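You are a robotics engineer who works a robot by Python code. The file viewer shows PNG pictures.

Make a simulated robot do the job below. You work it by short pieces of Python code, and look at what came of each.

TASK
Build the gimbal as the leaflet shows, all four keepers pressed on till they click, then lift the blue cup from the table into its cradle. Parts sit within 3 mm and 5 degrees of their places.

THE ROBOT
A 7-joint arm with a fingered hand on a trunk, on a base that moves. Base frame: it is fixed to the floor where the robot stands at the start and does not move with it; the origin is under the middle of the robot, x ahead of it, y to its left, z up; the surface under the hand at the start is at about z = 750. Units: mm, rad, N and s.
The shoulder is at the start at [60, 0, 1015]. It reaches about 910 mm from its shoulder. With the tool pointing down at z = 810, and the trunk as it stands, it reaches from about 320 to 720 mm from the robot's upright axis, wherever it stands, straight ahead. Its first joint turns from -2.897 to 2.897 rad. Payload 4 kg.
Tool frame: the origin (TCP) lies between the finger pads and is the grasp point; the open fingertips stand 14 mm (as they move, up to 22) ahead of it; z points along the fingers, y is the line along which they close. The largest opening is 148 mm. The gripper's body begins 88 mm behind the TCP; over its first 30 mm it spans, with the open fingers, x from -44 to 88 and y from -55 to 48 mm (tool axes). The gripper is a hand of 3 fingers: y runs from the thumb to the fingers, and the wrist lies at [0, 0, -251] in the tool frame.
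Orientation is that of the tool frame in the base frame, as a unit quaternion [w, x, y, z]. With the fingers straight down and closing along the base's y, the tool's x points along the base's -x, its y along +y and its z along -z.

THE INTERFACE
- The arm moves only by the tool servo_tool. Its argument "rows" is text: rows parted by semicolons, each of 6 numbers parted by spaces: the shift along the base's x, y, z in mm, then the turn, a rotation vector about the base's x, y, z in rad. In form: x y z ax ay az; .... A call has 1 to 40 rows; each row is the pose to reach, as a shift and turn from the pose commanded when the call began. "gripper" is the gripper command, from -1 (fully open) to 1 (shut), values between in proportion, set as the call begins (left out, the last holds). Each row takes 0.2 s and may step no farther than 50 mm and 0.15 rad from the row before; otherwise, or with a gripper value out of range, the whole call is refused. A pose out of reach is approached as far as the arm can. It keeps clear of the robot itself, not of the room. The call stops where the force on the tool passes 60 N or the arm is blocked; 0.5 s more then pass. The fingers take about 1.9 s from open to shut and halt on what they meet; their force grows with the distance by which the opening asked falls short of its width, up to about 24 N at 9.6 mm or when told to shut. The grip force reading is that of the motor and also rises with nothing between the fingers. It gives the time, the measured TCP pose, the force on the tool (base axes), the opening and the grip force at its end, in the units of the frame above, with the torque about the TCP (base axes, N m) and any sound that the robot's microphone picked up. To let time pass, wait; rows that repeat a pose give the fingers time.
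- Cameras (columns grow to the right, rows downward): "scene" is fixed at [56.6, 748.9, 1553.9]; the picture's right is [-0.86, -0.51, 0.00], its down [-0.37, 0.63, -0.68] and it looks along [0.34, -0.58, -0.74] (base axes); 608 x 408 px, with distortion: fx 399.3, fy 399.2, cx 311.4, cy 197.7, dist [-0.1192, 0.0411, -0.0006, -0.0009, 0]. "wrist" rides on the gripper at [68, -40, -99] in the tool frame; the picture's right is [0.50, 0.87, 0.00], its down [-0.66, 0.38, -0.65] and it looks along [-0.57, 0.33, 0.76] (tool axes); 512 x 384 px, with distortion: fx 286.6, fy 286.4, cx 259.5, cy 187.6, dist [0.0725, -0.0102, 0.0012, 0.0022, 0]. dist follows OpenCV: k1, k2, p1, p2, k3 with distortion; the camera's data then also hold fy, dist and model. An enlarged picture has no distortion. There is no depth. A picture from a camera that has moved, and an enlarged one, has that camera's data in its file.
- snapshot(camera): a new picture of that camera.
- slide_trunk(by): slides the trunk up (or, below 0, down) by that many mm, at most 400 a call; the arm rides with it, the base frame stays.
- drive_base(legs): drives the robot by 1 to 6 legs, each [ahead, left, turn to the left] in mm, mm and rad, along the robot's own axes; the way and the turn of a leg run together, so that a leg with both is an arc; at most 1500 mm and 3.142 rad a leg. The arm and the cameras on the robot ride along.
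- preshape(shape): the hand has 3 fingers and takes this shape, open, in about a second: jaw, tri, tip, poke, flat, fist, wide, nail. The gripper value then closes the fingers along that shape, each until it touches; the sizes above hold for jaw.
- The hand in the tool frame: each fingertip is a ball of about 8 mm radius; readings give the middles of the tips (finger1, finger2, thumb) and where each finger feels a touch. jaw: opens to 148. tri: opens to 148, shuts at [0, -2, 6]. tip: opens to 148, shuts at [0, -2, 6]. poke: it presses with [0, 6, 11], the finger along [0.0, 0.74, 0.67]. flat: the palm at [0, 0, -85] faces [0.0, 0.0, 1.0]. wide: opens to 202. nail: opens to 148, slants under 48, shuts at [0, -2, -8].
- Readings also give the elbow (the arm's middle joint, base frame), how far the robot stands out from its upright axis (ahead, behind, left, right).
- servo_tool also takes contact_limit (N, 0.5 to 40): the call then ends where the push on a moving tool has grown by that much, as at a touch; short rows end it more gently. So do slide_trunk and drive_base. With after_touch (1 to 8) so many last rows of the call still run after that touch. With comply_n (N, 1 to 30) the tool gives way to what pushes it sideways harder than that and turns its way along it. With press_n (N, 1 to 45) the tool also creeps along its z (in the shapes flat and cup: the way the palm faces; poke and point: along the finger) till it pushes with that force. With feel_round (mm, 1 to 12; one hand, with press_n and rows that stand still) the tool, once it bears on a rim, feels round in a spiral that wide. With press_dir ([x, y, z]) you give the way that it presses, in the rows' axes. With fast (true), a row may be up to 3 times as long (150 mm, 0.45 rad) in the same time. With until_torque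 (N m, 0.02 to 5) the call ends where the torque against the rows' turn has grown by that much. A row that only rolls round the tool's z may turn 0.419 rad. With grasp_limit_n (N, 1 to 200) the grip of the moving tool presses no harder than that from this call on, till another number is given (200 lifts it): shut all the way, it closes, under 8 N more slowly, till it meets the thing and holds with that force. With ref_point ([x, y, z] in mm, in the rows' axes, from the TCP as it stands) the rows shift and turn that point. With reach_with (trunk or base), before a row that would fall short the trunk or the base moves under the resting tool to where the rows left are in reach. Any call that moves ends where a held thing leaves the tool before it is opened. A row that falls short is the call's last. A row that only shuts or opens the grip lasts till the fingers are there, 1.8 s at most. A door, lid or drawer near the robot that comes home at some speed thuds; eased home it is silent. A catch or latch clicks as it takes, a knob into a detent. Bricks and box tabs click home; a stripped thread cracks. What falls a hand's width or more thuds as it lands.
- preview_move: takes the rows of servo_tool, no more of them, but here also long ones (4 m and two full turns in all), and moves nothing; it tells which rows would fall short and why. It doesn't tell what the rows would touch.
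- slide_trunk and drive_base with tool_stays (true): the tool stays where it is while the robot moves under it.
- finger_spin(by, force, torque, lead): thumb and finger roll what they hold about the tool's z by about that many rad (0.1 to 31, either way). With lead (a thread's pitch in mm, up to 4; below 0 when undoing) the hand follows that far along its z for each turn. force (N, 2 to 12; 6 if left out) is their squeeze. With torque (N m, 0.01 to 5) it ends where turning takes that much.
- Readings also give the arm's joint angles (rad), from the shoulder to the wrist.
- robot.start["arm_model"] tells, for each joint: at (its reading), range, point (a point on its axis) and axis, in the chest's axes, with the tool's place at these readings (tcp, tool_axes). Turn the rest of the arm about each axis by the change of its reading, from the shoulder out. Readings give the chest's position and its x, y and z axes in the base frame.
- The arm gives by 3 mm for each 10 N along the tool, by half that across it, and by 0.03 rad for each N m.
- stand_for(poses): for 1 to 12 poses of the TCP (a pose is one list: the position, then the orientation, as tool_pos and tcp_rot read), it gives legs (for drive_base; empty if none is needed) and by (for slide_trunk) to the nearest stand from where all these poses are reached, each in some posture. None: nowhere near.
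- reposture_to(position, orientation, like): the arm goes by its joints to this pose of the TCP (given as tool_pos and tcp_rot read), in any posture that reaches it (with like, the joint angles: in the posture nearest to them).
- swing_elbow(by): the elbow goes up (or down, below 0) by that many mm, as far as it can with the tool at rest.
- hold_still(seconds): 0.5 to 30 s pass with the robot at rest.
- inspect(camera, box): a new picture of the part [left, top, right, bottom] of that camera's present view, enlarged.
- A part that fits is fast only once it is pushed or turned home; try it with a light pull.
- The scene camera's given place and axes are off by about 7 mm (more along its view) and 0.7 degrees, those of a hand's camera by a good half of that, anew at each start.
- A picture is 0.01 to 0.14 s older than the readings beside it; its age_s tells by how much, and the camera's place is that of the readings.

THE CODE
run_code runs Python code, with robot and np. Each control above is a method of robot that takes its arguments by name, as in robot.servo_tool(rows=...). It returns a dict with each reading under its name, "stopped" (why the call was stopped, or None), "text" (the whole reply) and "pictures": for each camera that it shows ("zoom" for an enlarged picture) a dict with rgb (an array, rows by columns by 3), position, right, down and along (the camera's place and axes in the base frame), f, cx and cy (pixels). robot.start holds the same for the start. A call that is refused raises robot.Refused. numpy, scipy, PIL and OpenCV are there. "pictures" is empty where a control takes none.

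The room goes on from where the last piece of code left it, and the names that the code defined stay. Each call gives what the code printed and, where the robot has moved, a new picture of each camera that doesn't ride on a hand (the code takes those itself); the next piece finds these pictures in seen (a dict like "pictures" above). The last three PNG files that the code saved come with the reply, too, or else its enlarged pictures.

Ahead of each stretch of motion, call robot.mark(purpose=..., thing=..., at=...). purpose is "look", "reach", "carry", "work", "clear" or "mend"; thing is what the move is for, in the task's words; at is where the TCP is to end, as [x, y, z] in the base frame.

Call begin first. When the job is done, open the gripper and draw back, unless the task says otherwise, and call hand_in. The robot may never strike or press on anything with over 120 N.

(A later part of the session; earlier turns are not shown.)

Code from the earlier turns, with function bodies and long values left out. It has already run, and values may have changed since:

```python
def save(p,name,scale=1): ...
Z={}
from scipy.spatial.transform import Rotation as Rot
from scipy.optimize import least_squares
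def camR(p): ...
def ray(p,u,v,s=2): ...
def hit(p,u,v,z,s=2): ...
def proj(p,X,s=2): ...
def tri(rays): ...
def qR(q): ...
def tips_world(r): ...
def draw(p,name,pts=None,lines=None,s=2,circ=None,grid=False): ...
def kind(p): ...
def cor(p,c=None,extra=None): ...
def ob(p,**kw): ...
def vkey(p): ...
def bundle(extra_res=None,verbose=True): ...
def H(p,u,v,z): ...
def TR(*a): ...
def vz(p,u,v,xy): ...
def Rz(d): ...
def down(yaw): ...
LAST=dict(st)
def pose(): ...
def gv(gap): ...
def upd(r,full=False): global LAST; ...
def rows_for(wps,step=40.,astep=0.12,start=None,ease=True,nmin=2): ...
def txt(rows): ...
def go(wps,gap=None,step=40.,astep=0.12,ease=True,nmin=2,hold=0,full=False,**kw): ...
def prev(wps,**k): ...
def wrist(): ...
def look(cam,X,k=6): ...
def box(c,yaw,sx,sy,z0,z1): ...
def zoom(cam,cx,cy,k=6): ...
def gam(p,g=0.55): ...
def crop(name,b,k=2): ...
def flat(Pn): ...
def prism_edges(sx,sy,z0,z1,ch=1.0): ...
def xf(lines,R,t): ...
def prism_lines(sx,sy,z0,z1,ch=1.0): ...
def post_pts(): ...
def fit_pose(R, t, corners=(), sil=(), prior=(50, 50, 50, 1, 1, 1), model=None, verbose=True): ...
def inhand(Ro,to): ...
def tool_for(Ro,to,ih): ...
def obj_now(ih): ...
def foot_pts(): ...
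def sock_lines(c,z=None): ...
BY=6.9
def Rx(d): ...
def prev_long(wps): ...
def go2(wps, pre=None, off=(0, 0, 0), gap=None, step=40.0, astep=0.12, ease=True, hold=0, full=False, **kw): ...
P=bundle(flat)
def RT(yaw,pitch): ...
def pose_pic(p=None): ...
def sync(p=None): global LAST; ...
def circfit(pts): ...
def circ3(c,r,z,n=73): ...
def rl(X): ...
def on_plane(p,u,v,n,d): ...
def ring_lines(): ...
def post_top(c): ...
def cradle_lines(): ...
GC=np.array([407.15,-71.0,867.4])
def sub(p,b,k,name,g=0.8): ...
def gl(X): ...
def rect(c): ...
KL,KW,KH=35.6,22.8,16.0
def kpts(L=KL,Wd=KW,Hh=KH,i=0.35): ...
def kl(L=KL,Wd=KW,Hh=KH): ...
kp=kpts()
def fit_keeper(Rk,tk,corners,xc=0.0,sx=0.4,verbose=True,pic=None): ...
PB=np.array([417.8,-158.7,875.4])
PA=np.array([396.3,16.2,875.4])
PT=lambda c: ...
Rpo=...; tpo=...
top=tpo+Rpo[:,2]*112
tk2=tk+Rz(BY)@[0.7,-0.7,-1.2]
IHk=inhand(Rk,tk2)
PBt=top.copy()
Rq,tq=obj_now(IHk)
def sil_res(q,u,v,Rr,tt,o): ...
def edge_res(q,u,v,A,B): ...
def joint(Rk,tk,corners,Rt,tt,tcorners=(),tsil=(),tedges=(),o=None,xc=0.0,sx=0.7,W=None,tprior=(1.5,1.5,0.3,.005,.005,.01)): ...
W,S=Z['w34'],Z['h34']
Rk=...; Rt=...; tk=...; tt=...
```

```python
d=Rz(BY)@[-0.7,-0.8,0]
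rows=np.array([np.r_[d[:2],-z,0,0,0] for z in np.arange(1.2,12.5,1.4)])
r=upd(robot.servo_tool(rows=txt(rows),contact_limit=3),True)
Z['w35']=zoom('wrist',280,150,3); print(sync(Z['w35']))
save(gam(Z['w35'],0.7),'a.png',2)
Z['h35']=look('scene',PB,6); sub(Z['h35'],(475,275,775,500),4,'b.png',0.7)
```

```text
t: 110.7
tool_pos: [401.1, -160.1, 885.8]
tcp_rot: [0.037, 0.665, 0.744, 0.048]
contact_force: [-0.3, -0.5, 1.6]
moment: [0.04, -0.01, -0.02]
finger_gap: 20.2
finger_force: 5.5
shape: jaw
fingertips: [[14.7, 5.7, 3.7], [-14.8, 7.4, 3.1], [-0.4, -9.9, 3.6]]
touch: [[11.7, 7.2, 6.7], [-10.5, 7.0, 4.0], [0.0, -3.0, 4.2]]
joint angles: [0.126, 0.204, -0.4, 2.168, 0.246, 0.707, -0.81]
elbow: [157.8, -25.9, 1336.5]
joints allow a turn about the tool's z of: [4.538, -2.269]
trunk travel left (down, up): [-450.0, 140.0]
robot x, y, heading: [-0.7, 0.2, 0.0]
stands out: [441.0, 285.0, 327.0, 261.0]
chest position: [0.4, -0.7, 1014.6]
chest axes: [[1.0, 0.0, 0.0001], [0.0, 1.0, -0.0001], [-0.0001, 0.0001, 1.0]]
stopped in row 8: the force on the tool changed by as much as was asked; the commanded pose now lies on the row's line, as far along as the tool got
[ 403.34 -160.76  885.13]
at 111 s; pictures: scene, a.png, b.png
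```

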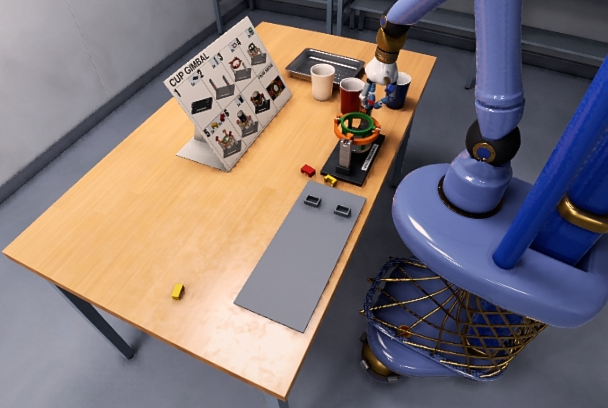

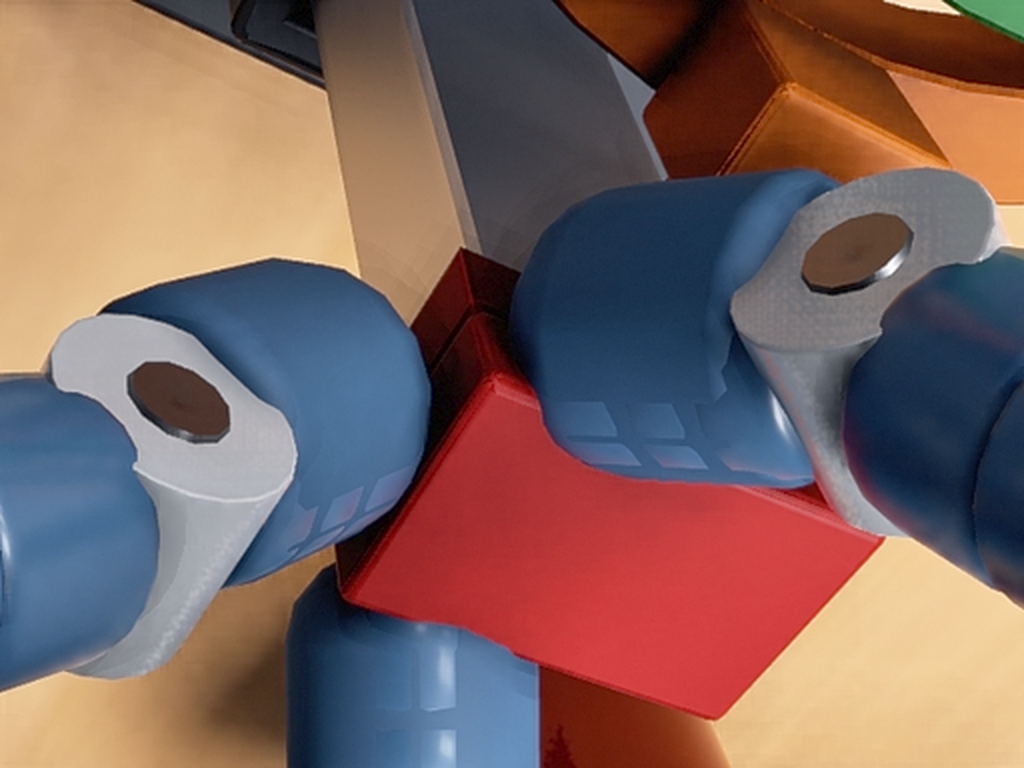

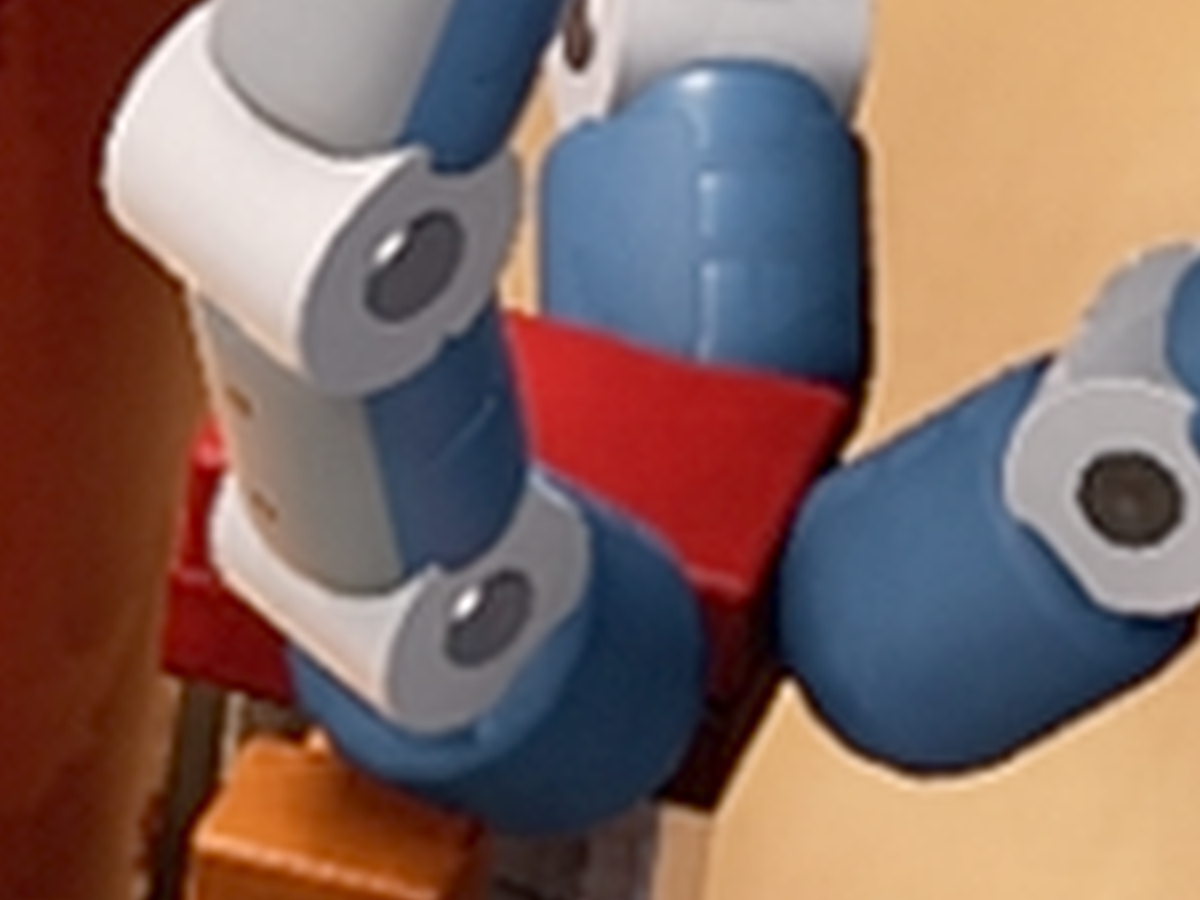

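```python
p,R=pose()
robot.mark(purpose='work',thing='first red keeper',at=[float(PBt[0]),float(PBt[1]),898.])
go2([(p+[0,0,18],None)],pre=2,gap=34,step=12,ease=False); sync()
go([(np.r_[PBt[:2],905.5],down(BY-90))],gap=3,step=8); print(sync())
Z['h36']=look('scene',PB,6); sub(Z['h36'],(475,275,775,500),4,'b.png',0.7)
Z['w36']=zoom('wrist',268,150,3); draw(cor(gam(Z['w36'],0.7)),'a.png',lines=xf(kl(),Rz(BY),PBt+[0,0,10])); print(LAST['fingertips'])
```

```text
t 112.8 pos [ 400.6 -160.   904.5] rpy [  7.09   0.49 -83.55] F [-0.1, -0.6, 0.1] M [-0.02, -0.01, -0.01] gap 34.3 grip 0.1 stop None {"joints allow a turn about the tool's z of": [4.538, -2.269]}
t 114.1 pos [ 416.9 -156.7  907.5] rpy [ -0.1   -0.24 -83.03] F [0.4, 0.0, 0.2] M [-0.03, 0.03, 0.0] gap 6.5 grip 0.0 stop None {"joints allow a turn about the tool's z of": [4.538, -2.443]}
[ 418.09 -157.66  905.89]
[[8.3, 4.7, 4.6], [-7.9, 5.1, 5.2], [0.5, -10.8, 5.1]]
at 114 s; pictures: scene, b.png, a.png
```

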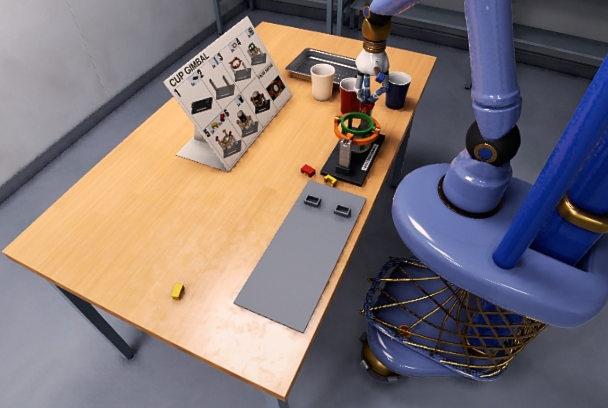

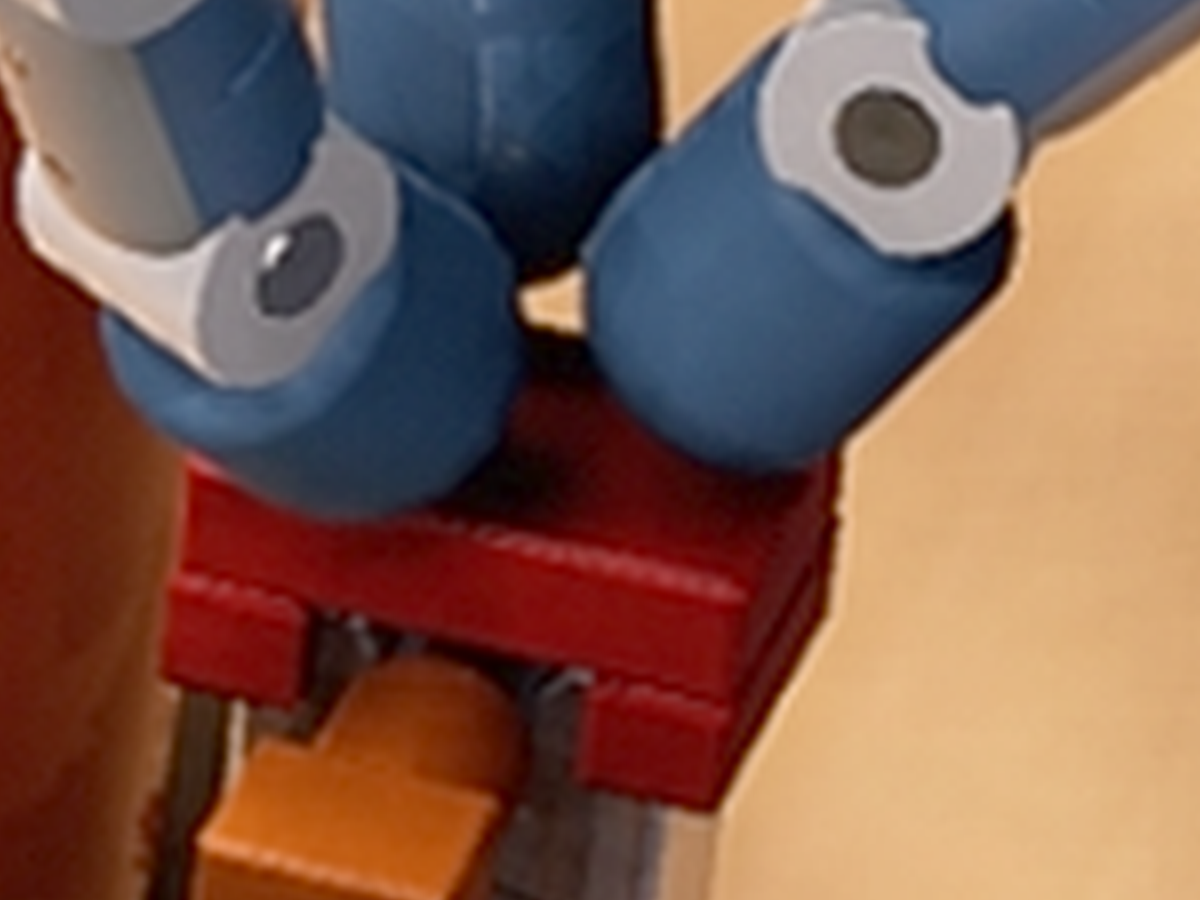

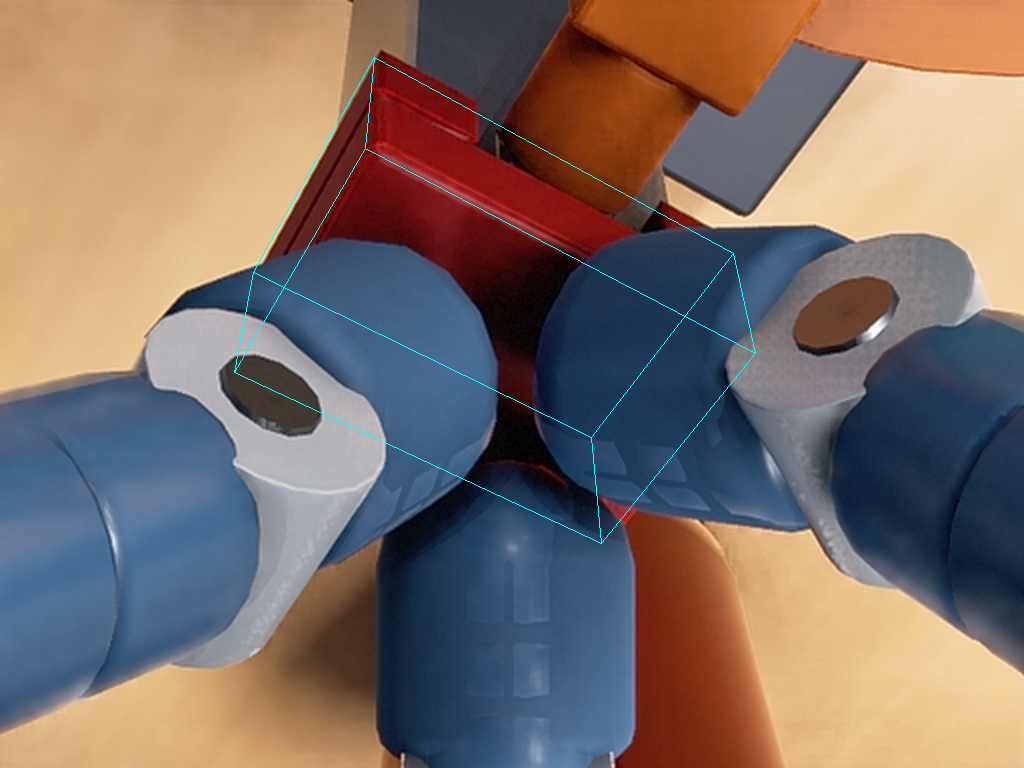

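```python
rows=np.array([[0,0,-z,0,0,0] for z in [3,5,6.5,8,9.5,11,12.5,14,15.5,17]])
r=upd(robot.servo_tool(rows=txt(rows),contact_limit=18),True)
Z['h37']=look('scene',PB,6); sub(Z['h37'],(475,275,775,500),4,'b.png',0.7)
Z['w37']=zoom('wrist',268,150,3); print(sync(Z['w37'])); save(gam(Z['w37'],0.7),'a.png',2)
```

```text
t: 116.1
tool_pos: [416.6, -161.2, 902.9]
tcp_rot: [0.002, 0.665, 0.747, -0.002]
contact_force: [0.5, -1.3, 3.0]
moment: [0.01, 0.03, -0.01]
finger_gap: 3.2
finger_force: 0.0
shape: jaw
fingertips: [[9.2, 4.6, 6.5], [-8.4, 5.0, 5.8], [-0.3, -9.1, 5.9]]
touch: [-, [-8.2, 3.7, 14.6], [1.4, -9.7, 15.0]]
joint angles: [0.068, 0.269, -0.401, 2.012, 0.133, 0.883, -0.658]
elbow: [181.7, -22.4, 1329.1]
joints allow a turn about the tool's z of: [4.538, -2.443]
trunk travel left (down, up): [-450.0, 140.0]
robot x, y, heading: [-0.7, 0.2, 0.0]
stands out: [473.0, 285.0, 327.0, 261.0]
chest position: [0.5, -0.7, 1014.5]
chest axes: [[1.0, -0.0001, 0.0], [0.0001, 1.0, 0.0], [0.0, 0.0, 1.0]]
heard: snap
stopped in row 8: the force on the tool changed by as much as was asked; the commanded pose now lies on the row's line, as far along as the tool got
[ 417.75 -160.37  902.22]
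at 116 s; pictures: scene, b.png, a.png
```

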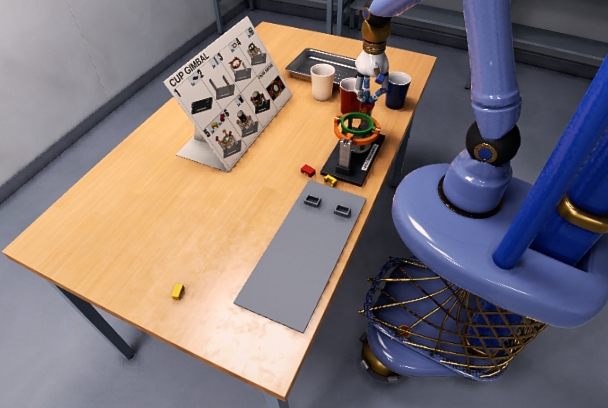

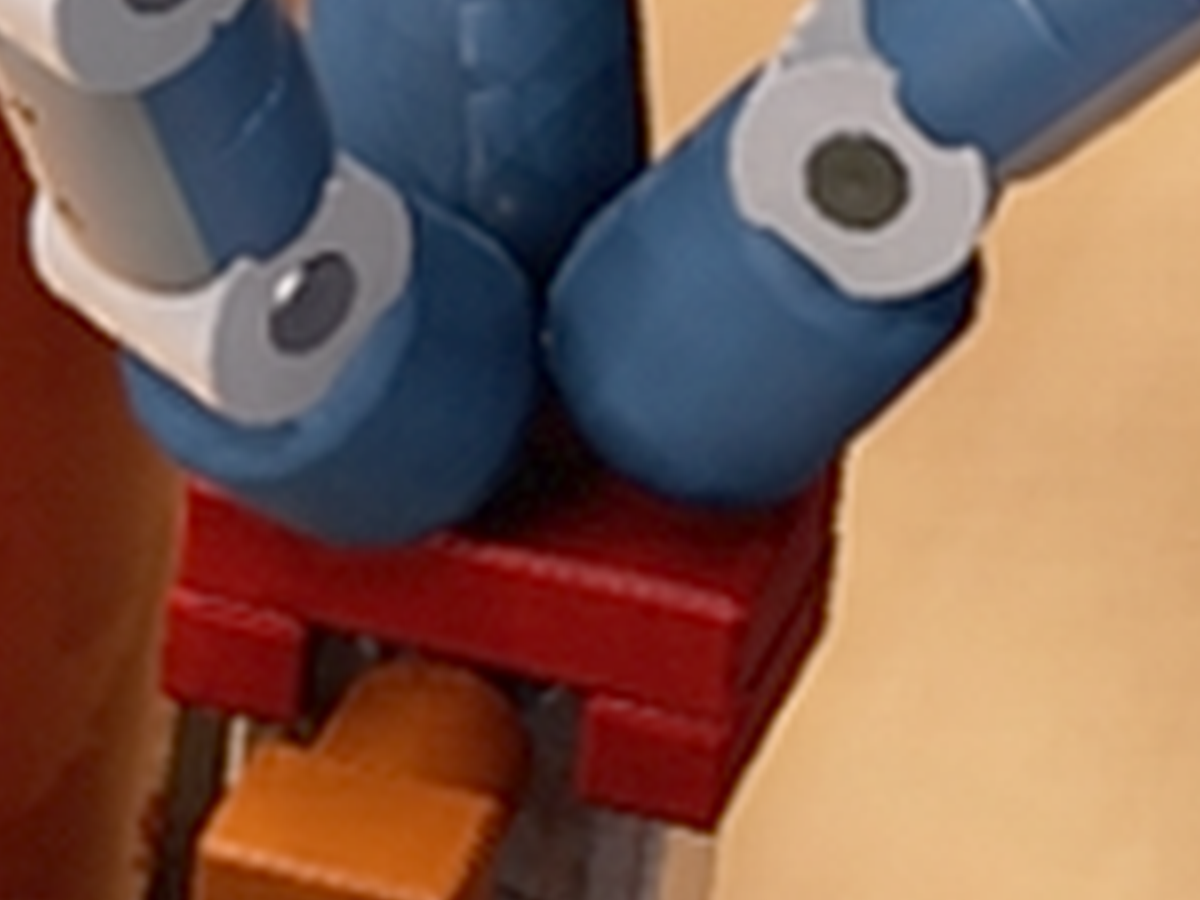

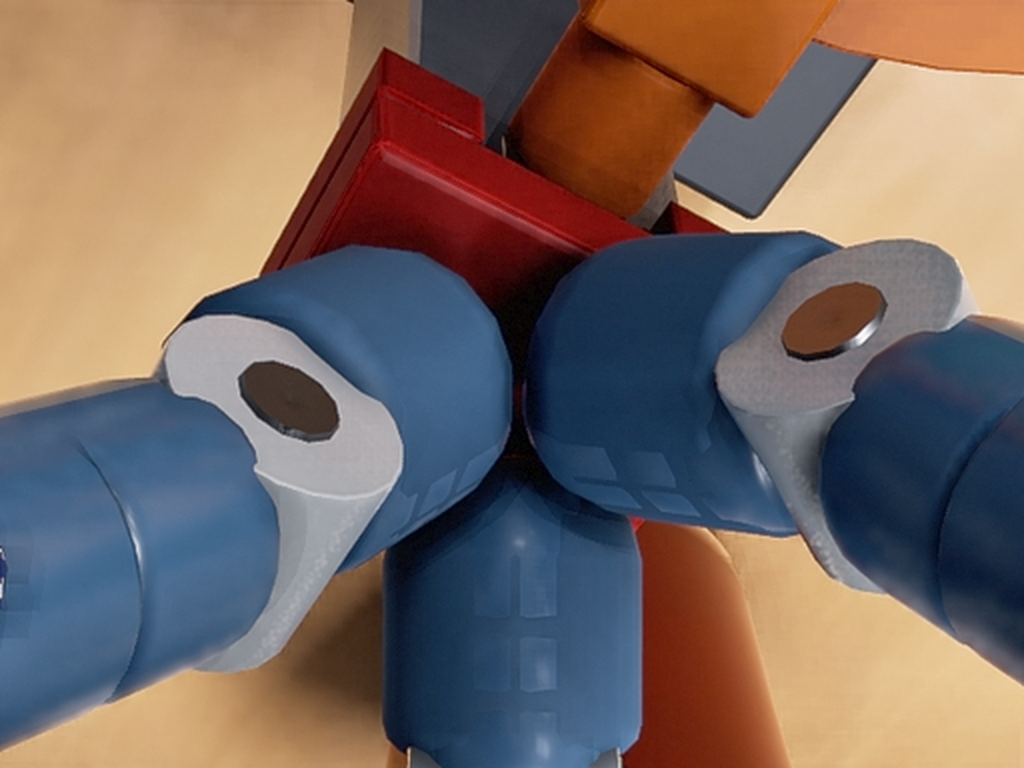

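```python
yc=[TR((Z['w5a'],325,401),(Z['s4'],728,69),(Z['w4y'],497,150)),TR((Z['w5a'],416,343),(Z['s4'],683,103),(Z['w4y'],613,277)),TR((Z['w5a'],171,271),(Z['s4'],835,134)),TR((Z['w5a'],266,202),(Z['s4'],789,176))]
for a in yc: print(a)
yy=np.array([H(Z['w5a'],u,v,765.5) for u,v in [(266,202),(416,343),(325,401),(171,271)]]); print(yy,rect(yy))
k1=(P['red1a']+P['red1c'])/2; d=P['red1b']-P['red1c']; ky=np.degrees(np.arctan2(d[1],d[0])); print(k1,ky)
Rg=down(ky-90); pg=np.r_[k1[:2],k1[2]+3.0]-Rg@np.array([0,11,0]); print(pg)
p,R=pose()
robot.mark(purpose='reach',thing='second red keeper',at=[float(x) for x in pg])
r=go([(p+[2,5,16],None),(np.array([470,-40,912.]),down(-92)),(pg+[3,-3,95],Rg),(pg+[0,0,28],Rg)],gap=46,step=36,full=True)
Z['w38']=look('wrist',k1,3); print(sync(Z['w38'])); draw(cor(gam(Z['w38'],0.8)),'a.png',lines=xf(kl(),Rz(ky),k1))
Z['h38']=look('scene',GC,6); save(gam(Z['h38'],0.8),'b.png',2)
w38=wrist(); save(w38,'c.png',2)
```

```text
(array([428.7 ,  50.68, 763.81]), [0.67, 0.12, 0.59])
(array([431.59,  66.62, 764.63]), [0.38, 0.26, 0.4])
(array([396.38,  58.68, 766.69]), [0.52, 0.52])
(array([400.5 ,  73.1 , 763.66]), [0.68, 0.68])
[[400.29  73.79 765.5 ]
 [431.16  67.51 765.5 ]
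 [428.21  52.15 765.5 ]
 [397.54  57.61 765.5 ]] (array([414.3 ,  62.77, 765.5 ]), 31.32, 16.03, -10.79, -10.27)
[487.61  60.63 764.62] -8.587934175416672
[476.73  62.27 767.62]
t: 118.7
tool_pos: [475.8, 62.2, 795.1]
tcp_rot: [0.002, 0.758, 0.653, -0.001]
contact_force: [-0.3, -0.2, -0.4]
moment: [-0.01, -0.01, 0.0]
finger_gap: 46.6
finger_force: 0.1
shape: jaw
fingertips: [[27.2, 15.7, 5.7], [-27.2, 16.0, 5.9], [-0.1, -30.8, 6.1]]
joint angles: [-0.333, 0.541, -0.223, 1.983, 0.187, 0.641, 0.141]
elbow: [252.5, 59.0, 1285.2]
joints allow a turn about the tool's z of: [3.665, -4.189]
trunk travel left (down, up): [-450.0, 140.0]
robot x, y, heading: [-0.7, 0.2, 0.0]
stands out: [527.0, 285.0, 328.0, 261.0]
chest position: [0.6, -0.6, 1014.6]
chest axes: [[1.0, 0.0, -0.0002], [0.0, 1.0, -0.0001], [0.0002, 0.0001, 1.0]]
[476.69  62.57 795.63]
at 119 s; pictures: scene, a.png, b.png, c.png
```

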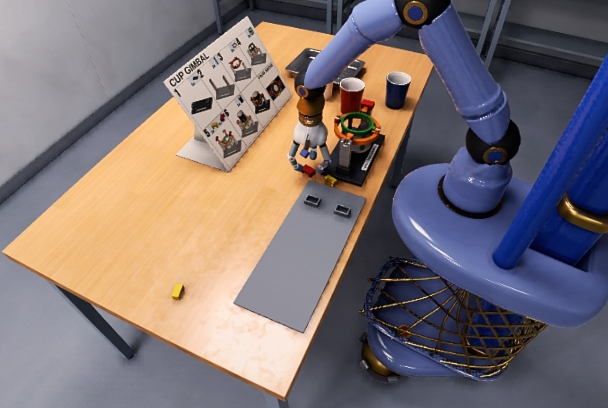

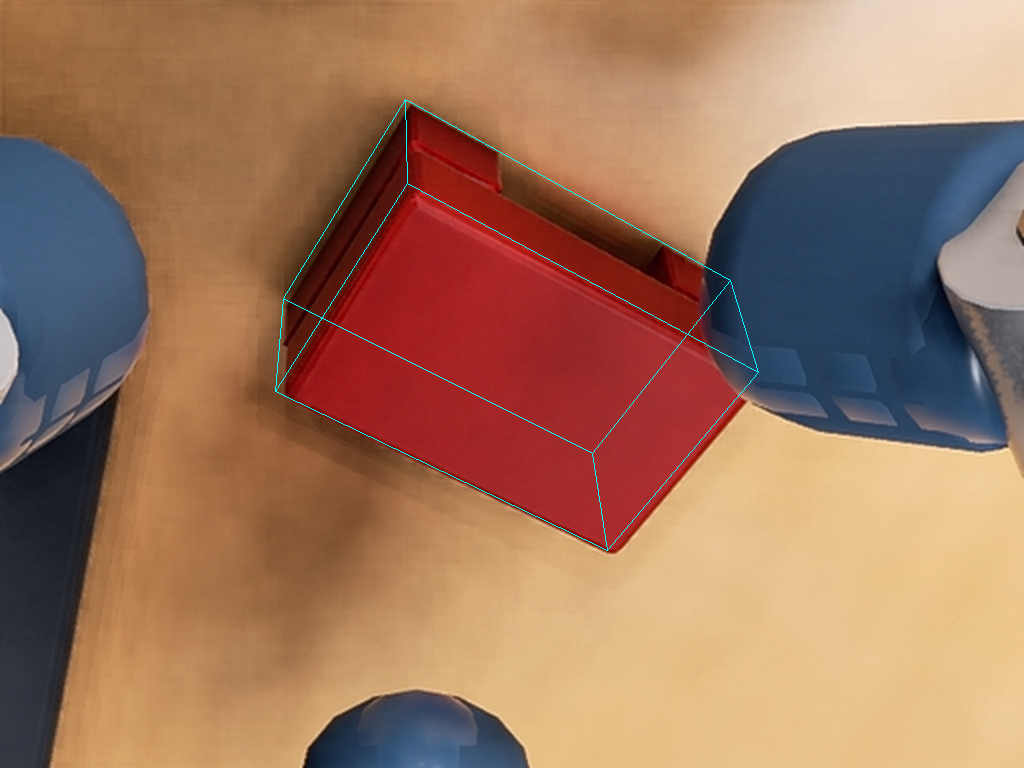

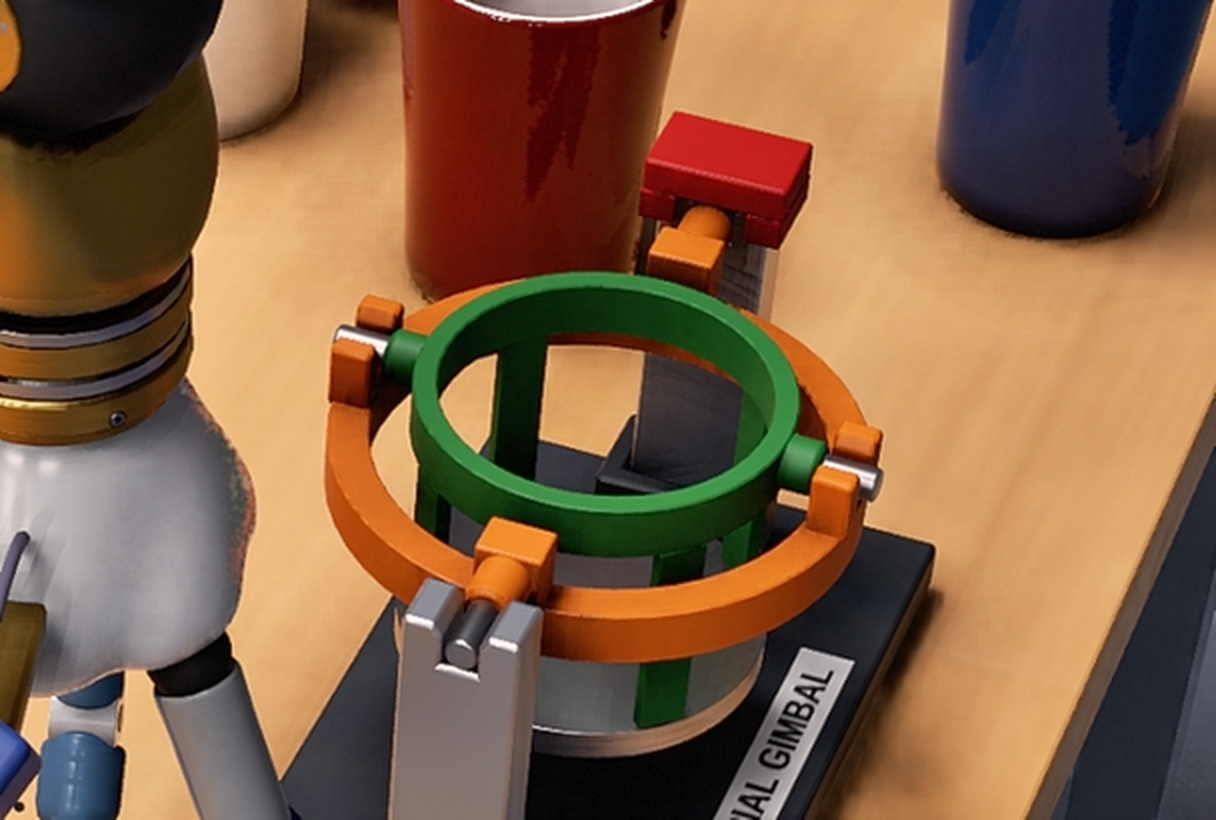

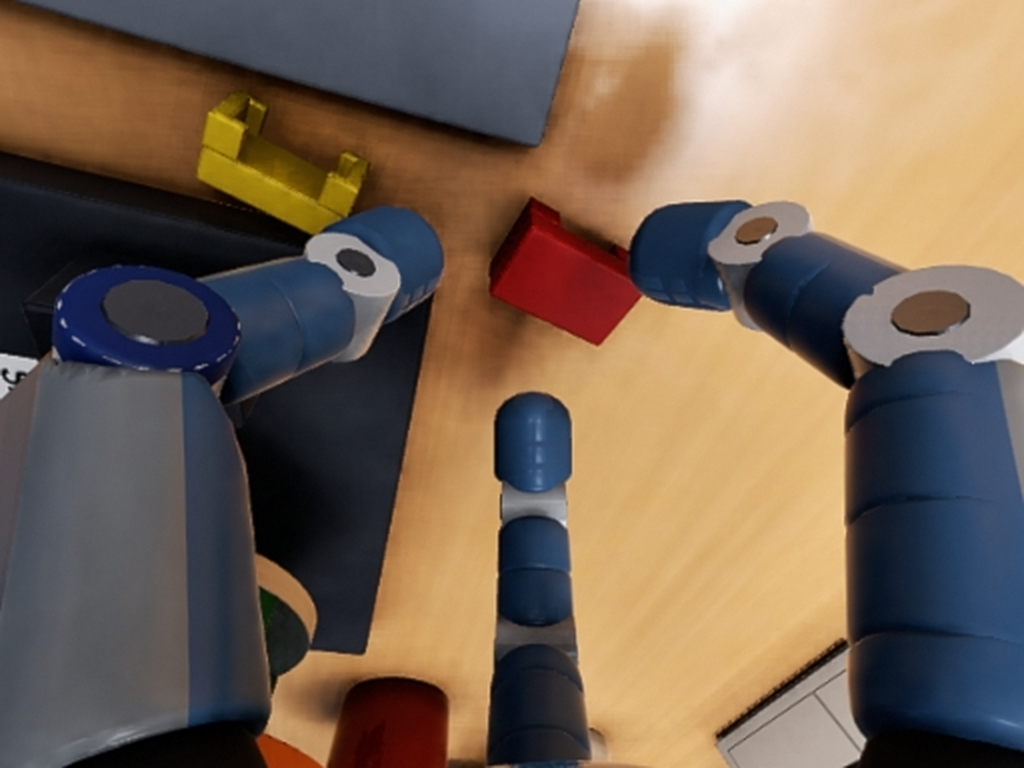

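```python
Z['w38y']=zoom('wrist',142,80,4); save(gam(Z['w38y'],0.7),'c.png',2)
W=Z['w38']; a,b,c=[H(W,u,v,764.6) for u,v in [(414,196),(616,554),(285,393)]]; k1=(a+b)/2; d=b-c; ky=np.degrees(np.arctan2(d[1],d[0])); print(k1,ky,np.linalg.norm(d))
Rg=down(ky-90); pg=np.r_[k1[:2],k1[2]+3.0]-Rg@np.array([0,7,0]); print(pg)
r=go([(pg+[0,0,14],Rg),(pg,Rg)],gap=40,step=10); print(sync())
r=upd(robot.servo_tool(rows='0 0 0 0 0 0',gripper=1,grasp_limit_n=6),True)
Z['w39']=zoom('wrist',280,150,3); print(sync(Z['w39'])); draw(cor(gam(Z['w39'],0.8)),'a.png',lines=xf(kl(),Rz(ky),k1))
Z['h39']=look('scene',k1,6); draw(cor(gam(Z['h39'],0.8)),'b.png',lines=xf(kl(),Rz(ky),k1))
```

```text
[488.52  60.18 764.6 ] -8.910259601615348 35.67040512057517
[481.6   61.27 767.6 ]
t 120.0 pos [480.1  62.5 767.4] rpy [  0.04   0.57 -98.6 ] F [-1.0, 1.2, -0.2] M [0.01, 0.01, 0.02] gap 40.3 grip 0.0 stop None {"joints allow a turn about the tool's z of": [3.665, -4.189]}
[481.25  62.22 767.89]
t: 121.5
tool_pos: [480.1, 62.4, 767.5]
tcp_rot: [-0.003, 0.758, 0.652, 0.004]
contact_force: [-0.1, -0.1, 0.4]
mean force: [0.05, -0.07, 0.13]
moment: [0.01, -0.02, 0.0]
finger_gap: 21.6
finger_force: 6.9
shape: jaw
fingertips: [[15.1, 7.5, 5.2], [-15.7, 8.8, 6.3], [0.2, -15.3, 4.8]]
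touch: [[12.3, 7.2, 5.1], [-10.9, 9.7, 4.8], [0.0, -9.5, 4.3]]
joint angles: [-0.298, 0.609, -0.192, 1.976, 0.218, 0.574, 0.108]
elbow: [276.7, 60.0, 1270.2]
joints allow a turn about the tool's z of: [3.665, -4.189]
trunk travel left (down, up): [-450.0, 140.0]
robot x, y, heading: [-0.7, 0.2, 0.0]
stands out: [530.0, 285.0, 328.0, 261.0]
chest position: [0.6, -0.6, 1014.6]
chest axes: [[1.0, 0.0, -0.0001], [0.0, 1.0, -0.0001], [0.0001, 0.0001, 1.0]]
[481.19  62.23 767.99]
at 122 s; pictures: scene, c.png, a.png, b.png
```

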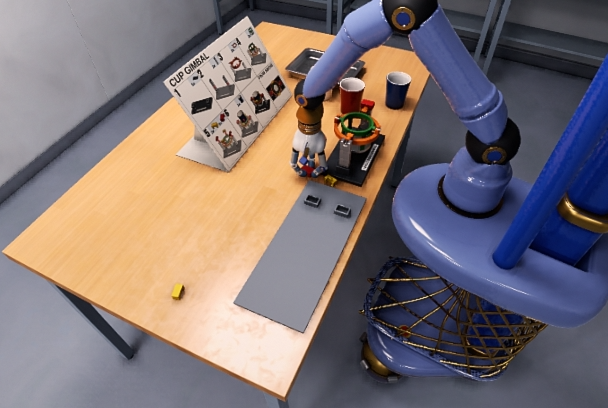

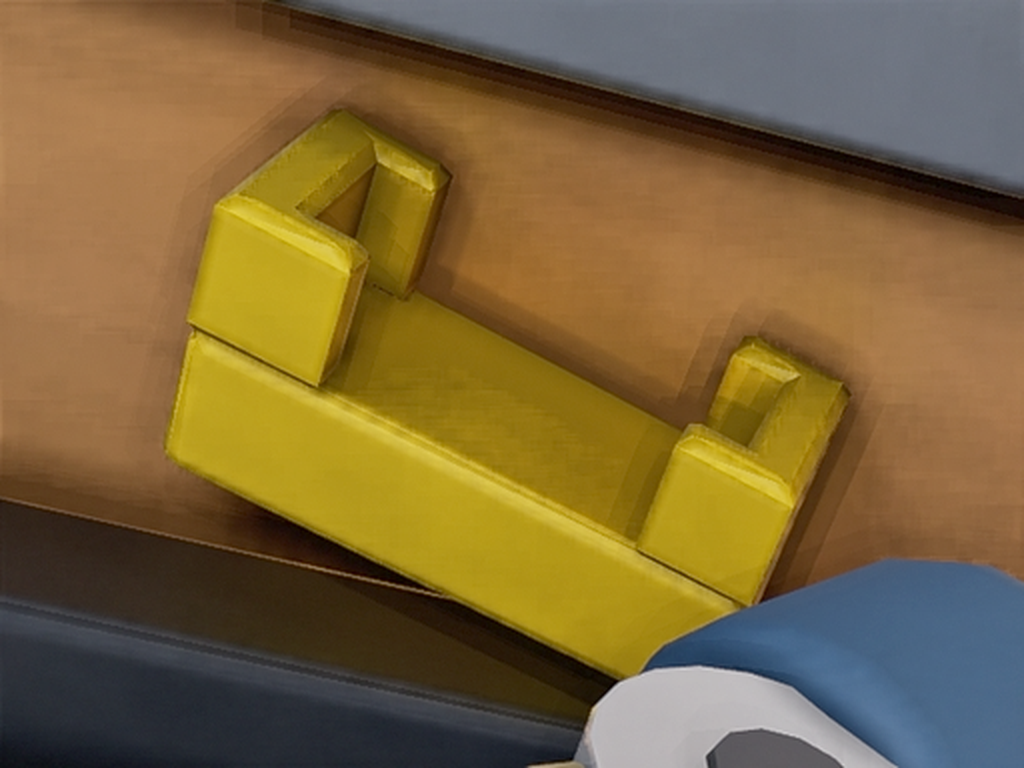

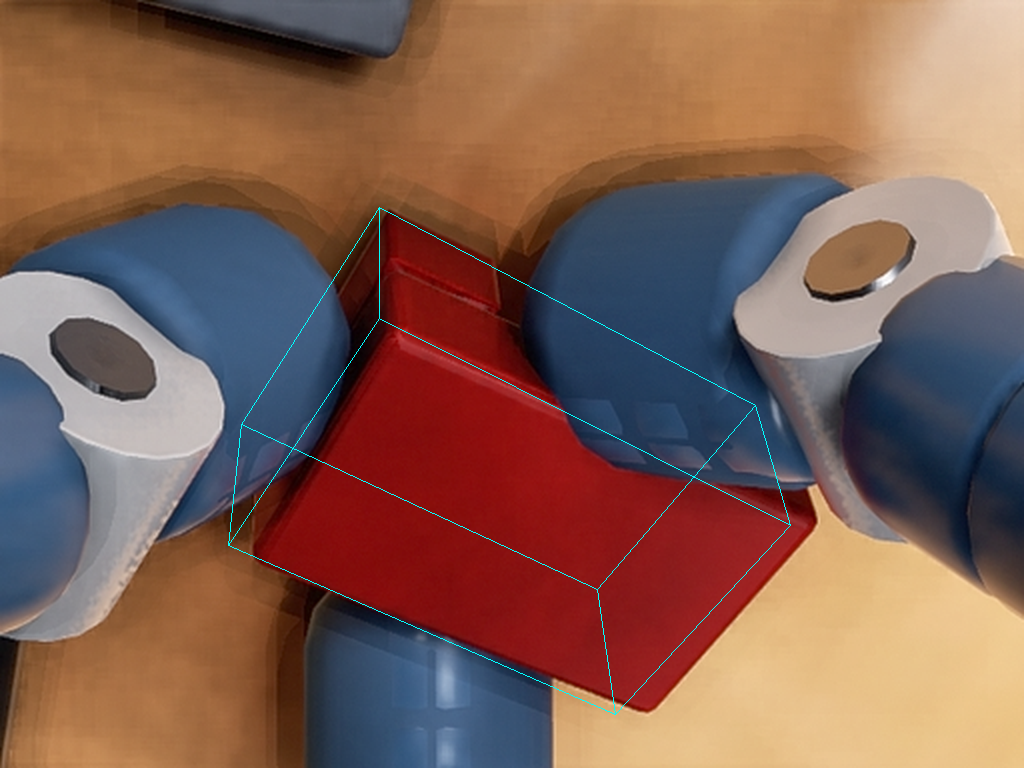

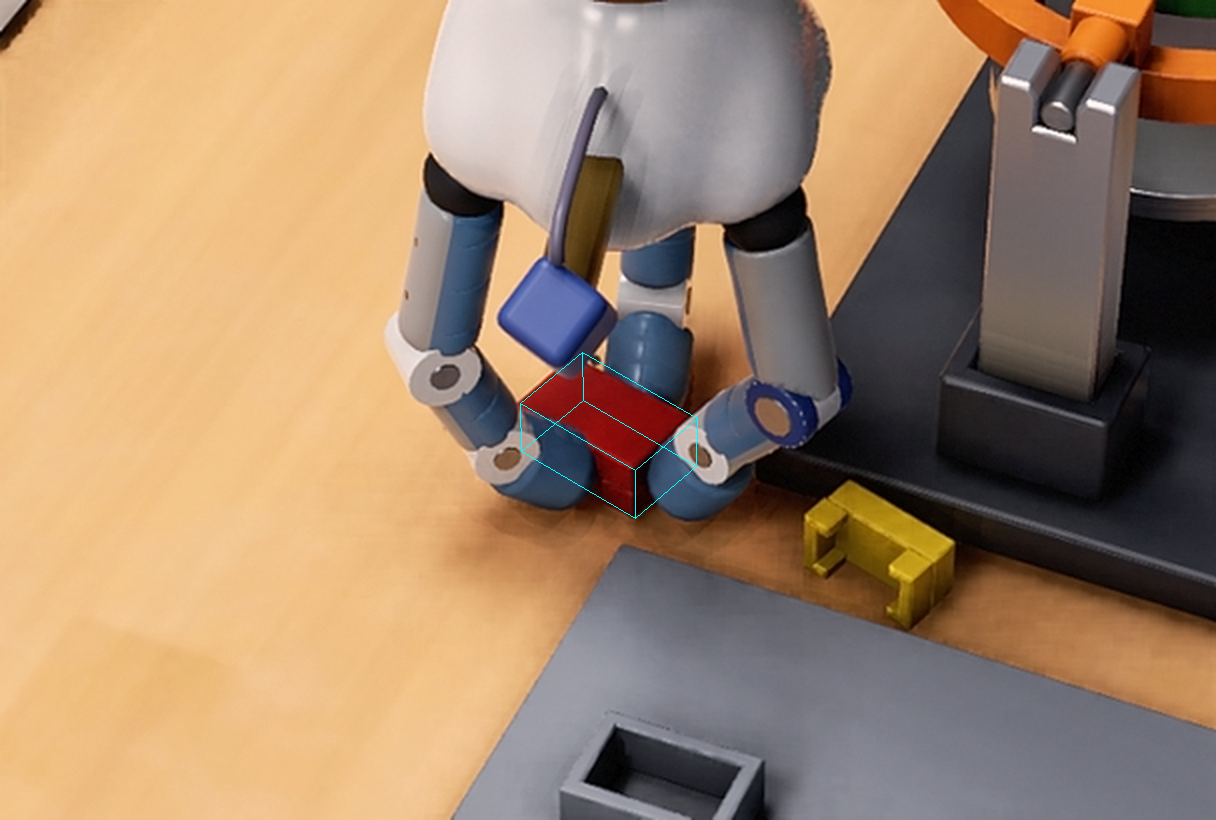

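```python
W,S=Z['w39'],Z['h39']
Rk,tk=fit_keeper(Rz(ky),k1,[(W,kp['t1'],395,332),(W,kp['t2'],817,519),(W,kp['t3'],649,711),(W,kp['t4'],254,553),(W,kp['b1'],386,212),(S,kp['t1'],631,467),(S,kp['b1'],632,514)],pic=W,xc=0.9,sx=0.6)
IHk=inhand(Rk,tk)
robot.mark(purpose='carry',thing='second red keeper',at=[float(x) for x in tool_for(Rz(BY),PA+[0,0,10],IHk)[0]])
p,R=pose()
wps=[(p+[0,2,30],None),tool_for(Rz(-2),np.array([462,58,875.]),IHk),tool_for(Rz(BY),PA+[18,12,34],IHk),tool_for(Rz(BY),PA+[0,0,24],IHk)]
r=go(wps,step=30,full=True)
Z['w40']=zoom('wrist',280,150,3); print(sync(Z['w40'])); Rq,tq=obj_now(IHk); print(tq)
save(gam(Z['w40'],0.7),'a.png',2)
Z['h40']=look('scene',PA,6); sub(Z['h40'],(475,275,775,500),4,'b.png',0.7)
```

```text
res [-0.49 -0.75 -0.05  0.04 -0.38 -1.09 -0.25  0.85  2.35  0.94 -0.12 -0.57 -0.22 -0.48  1.17] 
t [489.26  62.63 767.73] rpy [ 1.21  0.94 -6.64] in tool [1.6  7.92 0.27]
t: 123.9
tool_pos: [389.2, 15.1, 896.5]
tcp_rot: [0.014, 0.676, 0.737, 0.002]
contact_force: [0.0, -0.2, 0.0]
moment: [-0.03, -0.01, 0.02]
finger_gap: 21.0
finger_force: 5.9
shape: jaw
fingertips: [[15.2, 9.7, 5.0], [-15.4, 7.4, 4.2], [0.2, -15.3, 4.8]]
touch: [[12.2, 8.3, 5.3], [-10.8, 8.4, 5.0], [0.4, -9.0, 4.7]]
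joint angles: [-0.316, 0.094, -0.271, 2.251, 0.012, 0.778, -0.049]
elbow: [125.6, 11.2, 1346.9]
joints allow a turn about the tool's z of: [3.142, -2.967]
trunk travel left (down, up): [-450.0, 140.0]
robot x, y, heading: [-0.7, 0.2, 0.0]
stands out: [437.0, 285.0, 328.0, 261.0]
chest position: [0.5, -0.6, 1014.6]
chest axes: [[1.0, 0.0, 0.0], [0.0, 1.0, -0.0001], [0.0, 0.0001, 1.0]]
[389.94  16.   896.13]
[397.69  18.28 895.99]
at 124 s; pictures: scene, a.png, b.png
```

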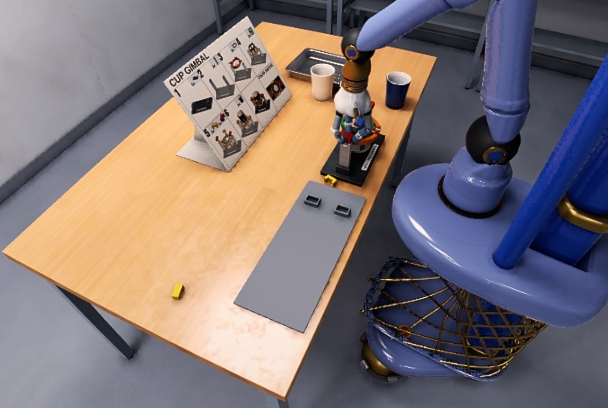

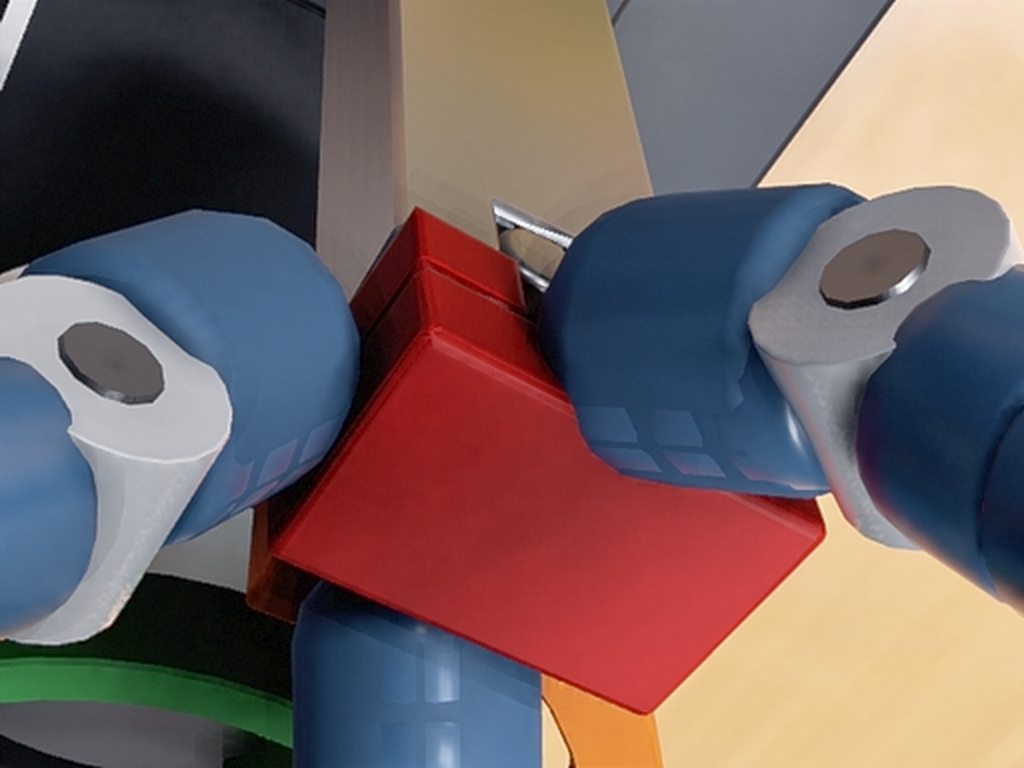

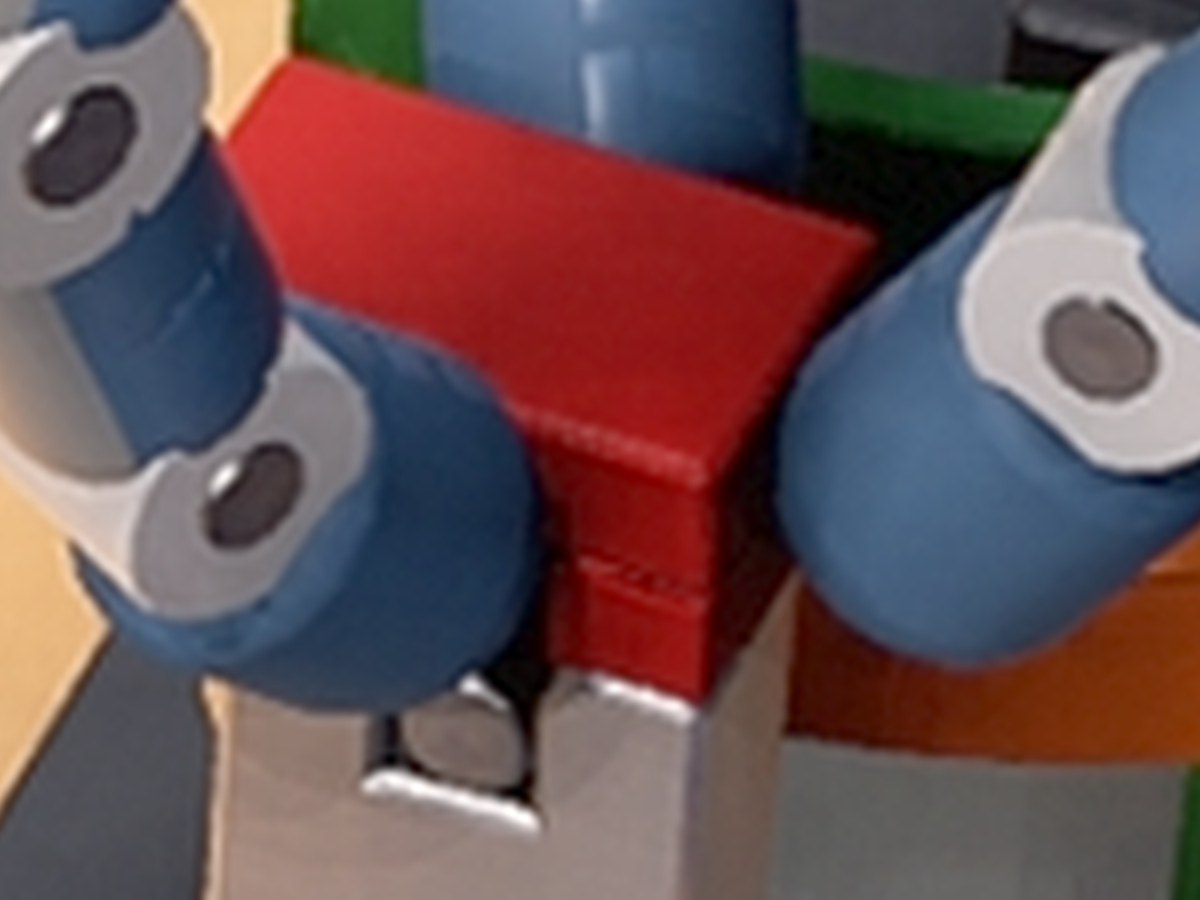

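```python
W,S=Z['w40'],Z['h40']
def sb(u,v): return (475+u/4,275+v/4)
Rk,tk,Rt,tt=joint(Rq,tq,[(W,kp['t1'],433,333),(W,kp['t2'],824,536),(W,kp['t3'],648,715),(W,kp['t4'],270,555),(W,kp['b1'],417,207),(S,kp['t1'],*sb(712,478)),(S,kp['t4'],*sb(880,238)),(S,kp['t3'],*sb(293,55)),(S,kp['b1'],*sb(705,700))],
  Rz(7.1),PA,tcorners=[(S,[-13.1,7.3,-0.6],*sb(692,716)),(W,[-5,8,-13],494,200)],tsil=[(W,326,10),(W,317,240),(W,609,10),(W,652,190),(S,*sb(215,760)),(S,*sb(206,880)),(S,*sb(790,650)),(S,*sb(772,880))],
  tedges=[(W,[-14,7,0],[-14,7,-50],389,5),(W,[-14,7,0],[-14,7,-50],395,222),(W,[-13,8,0],[-13,8,-50],402,5),(W,[-13,8,0],[-13,8,-50],406,198)],W=W,xc=1.0)
draw(cor(gam(W,0.7)),'a.png',lines=xf(kl(),Rk,tk)+xf(prism_lines(28,16,-50,0),Rt,tt)[1:])
```

```text
res [-0.44 -0.11  1.96 -0.73 -1.12  0.58 -1.24 -0.26  0.3   2.92 -0.25  0.04 -0.24 -0.01  0.03  2.47 -0.48 -0.52  0.16 -0.44 -0.42 -1.11  1.47  1.14
 -1.23 -1.02 -0.95 -1.34  0.3   1.18 -0.01  0.57 -0.54 -1.67  1.47]
cam shift [-0.8  -0.92 -0.16] target [396.18  16.81 875.46] [0.08 0.16 7.17]
keeper [397.97  17.9  896.42] [-1.2   2.05  2.85] in tool [ 2.03  9.05 -0.3 ]
bottom rel target [1.3  0.58 4.98] rot rel [-1.27  1.89 -4.32]
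at 124 s; pictures: a.png
```

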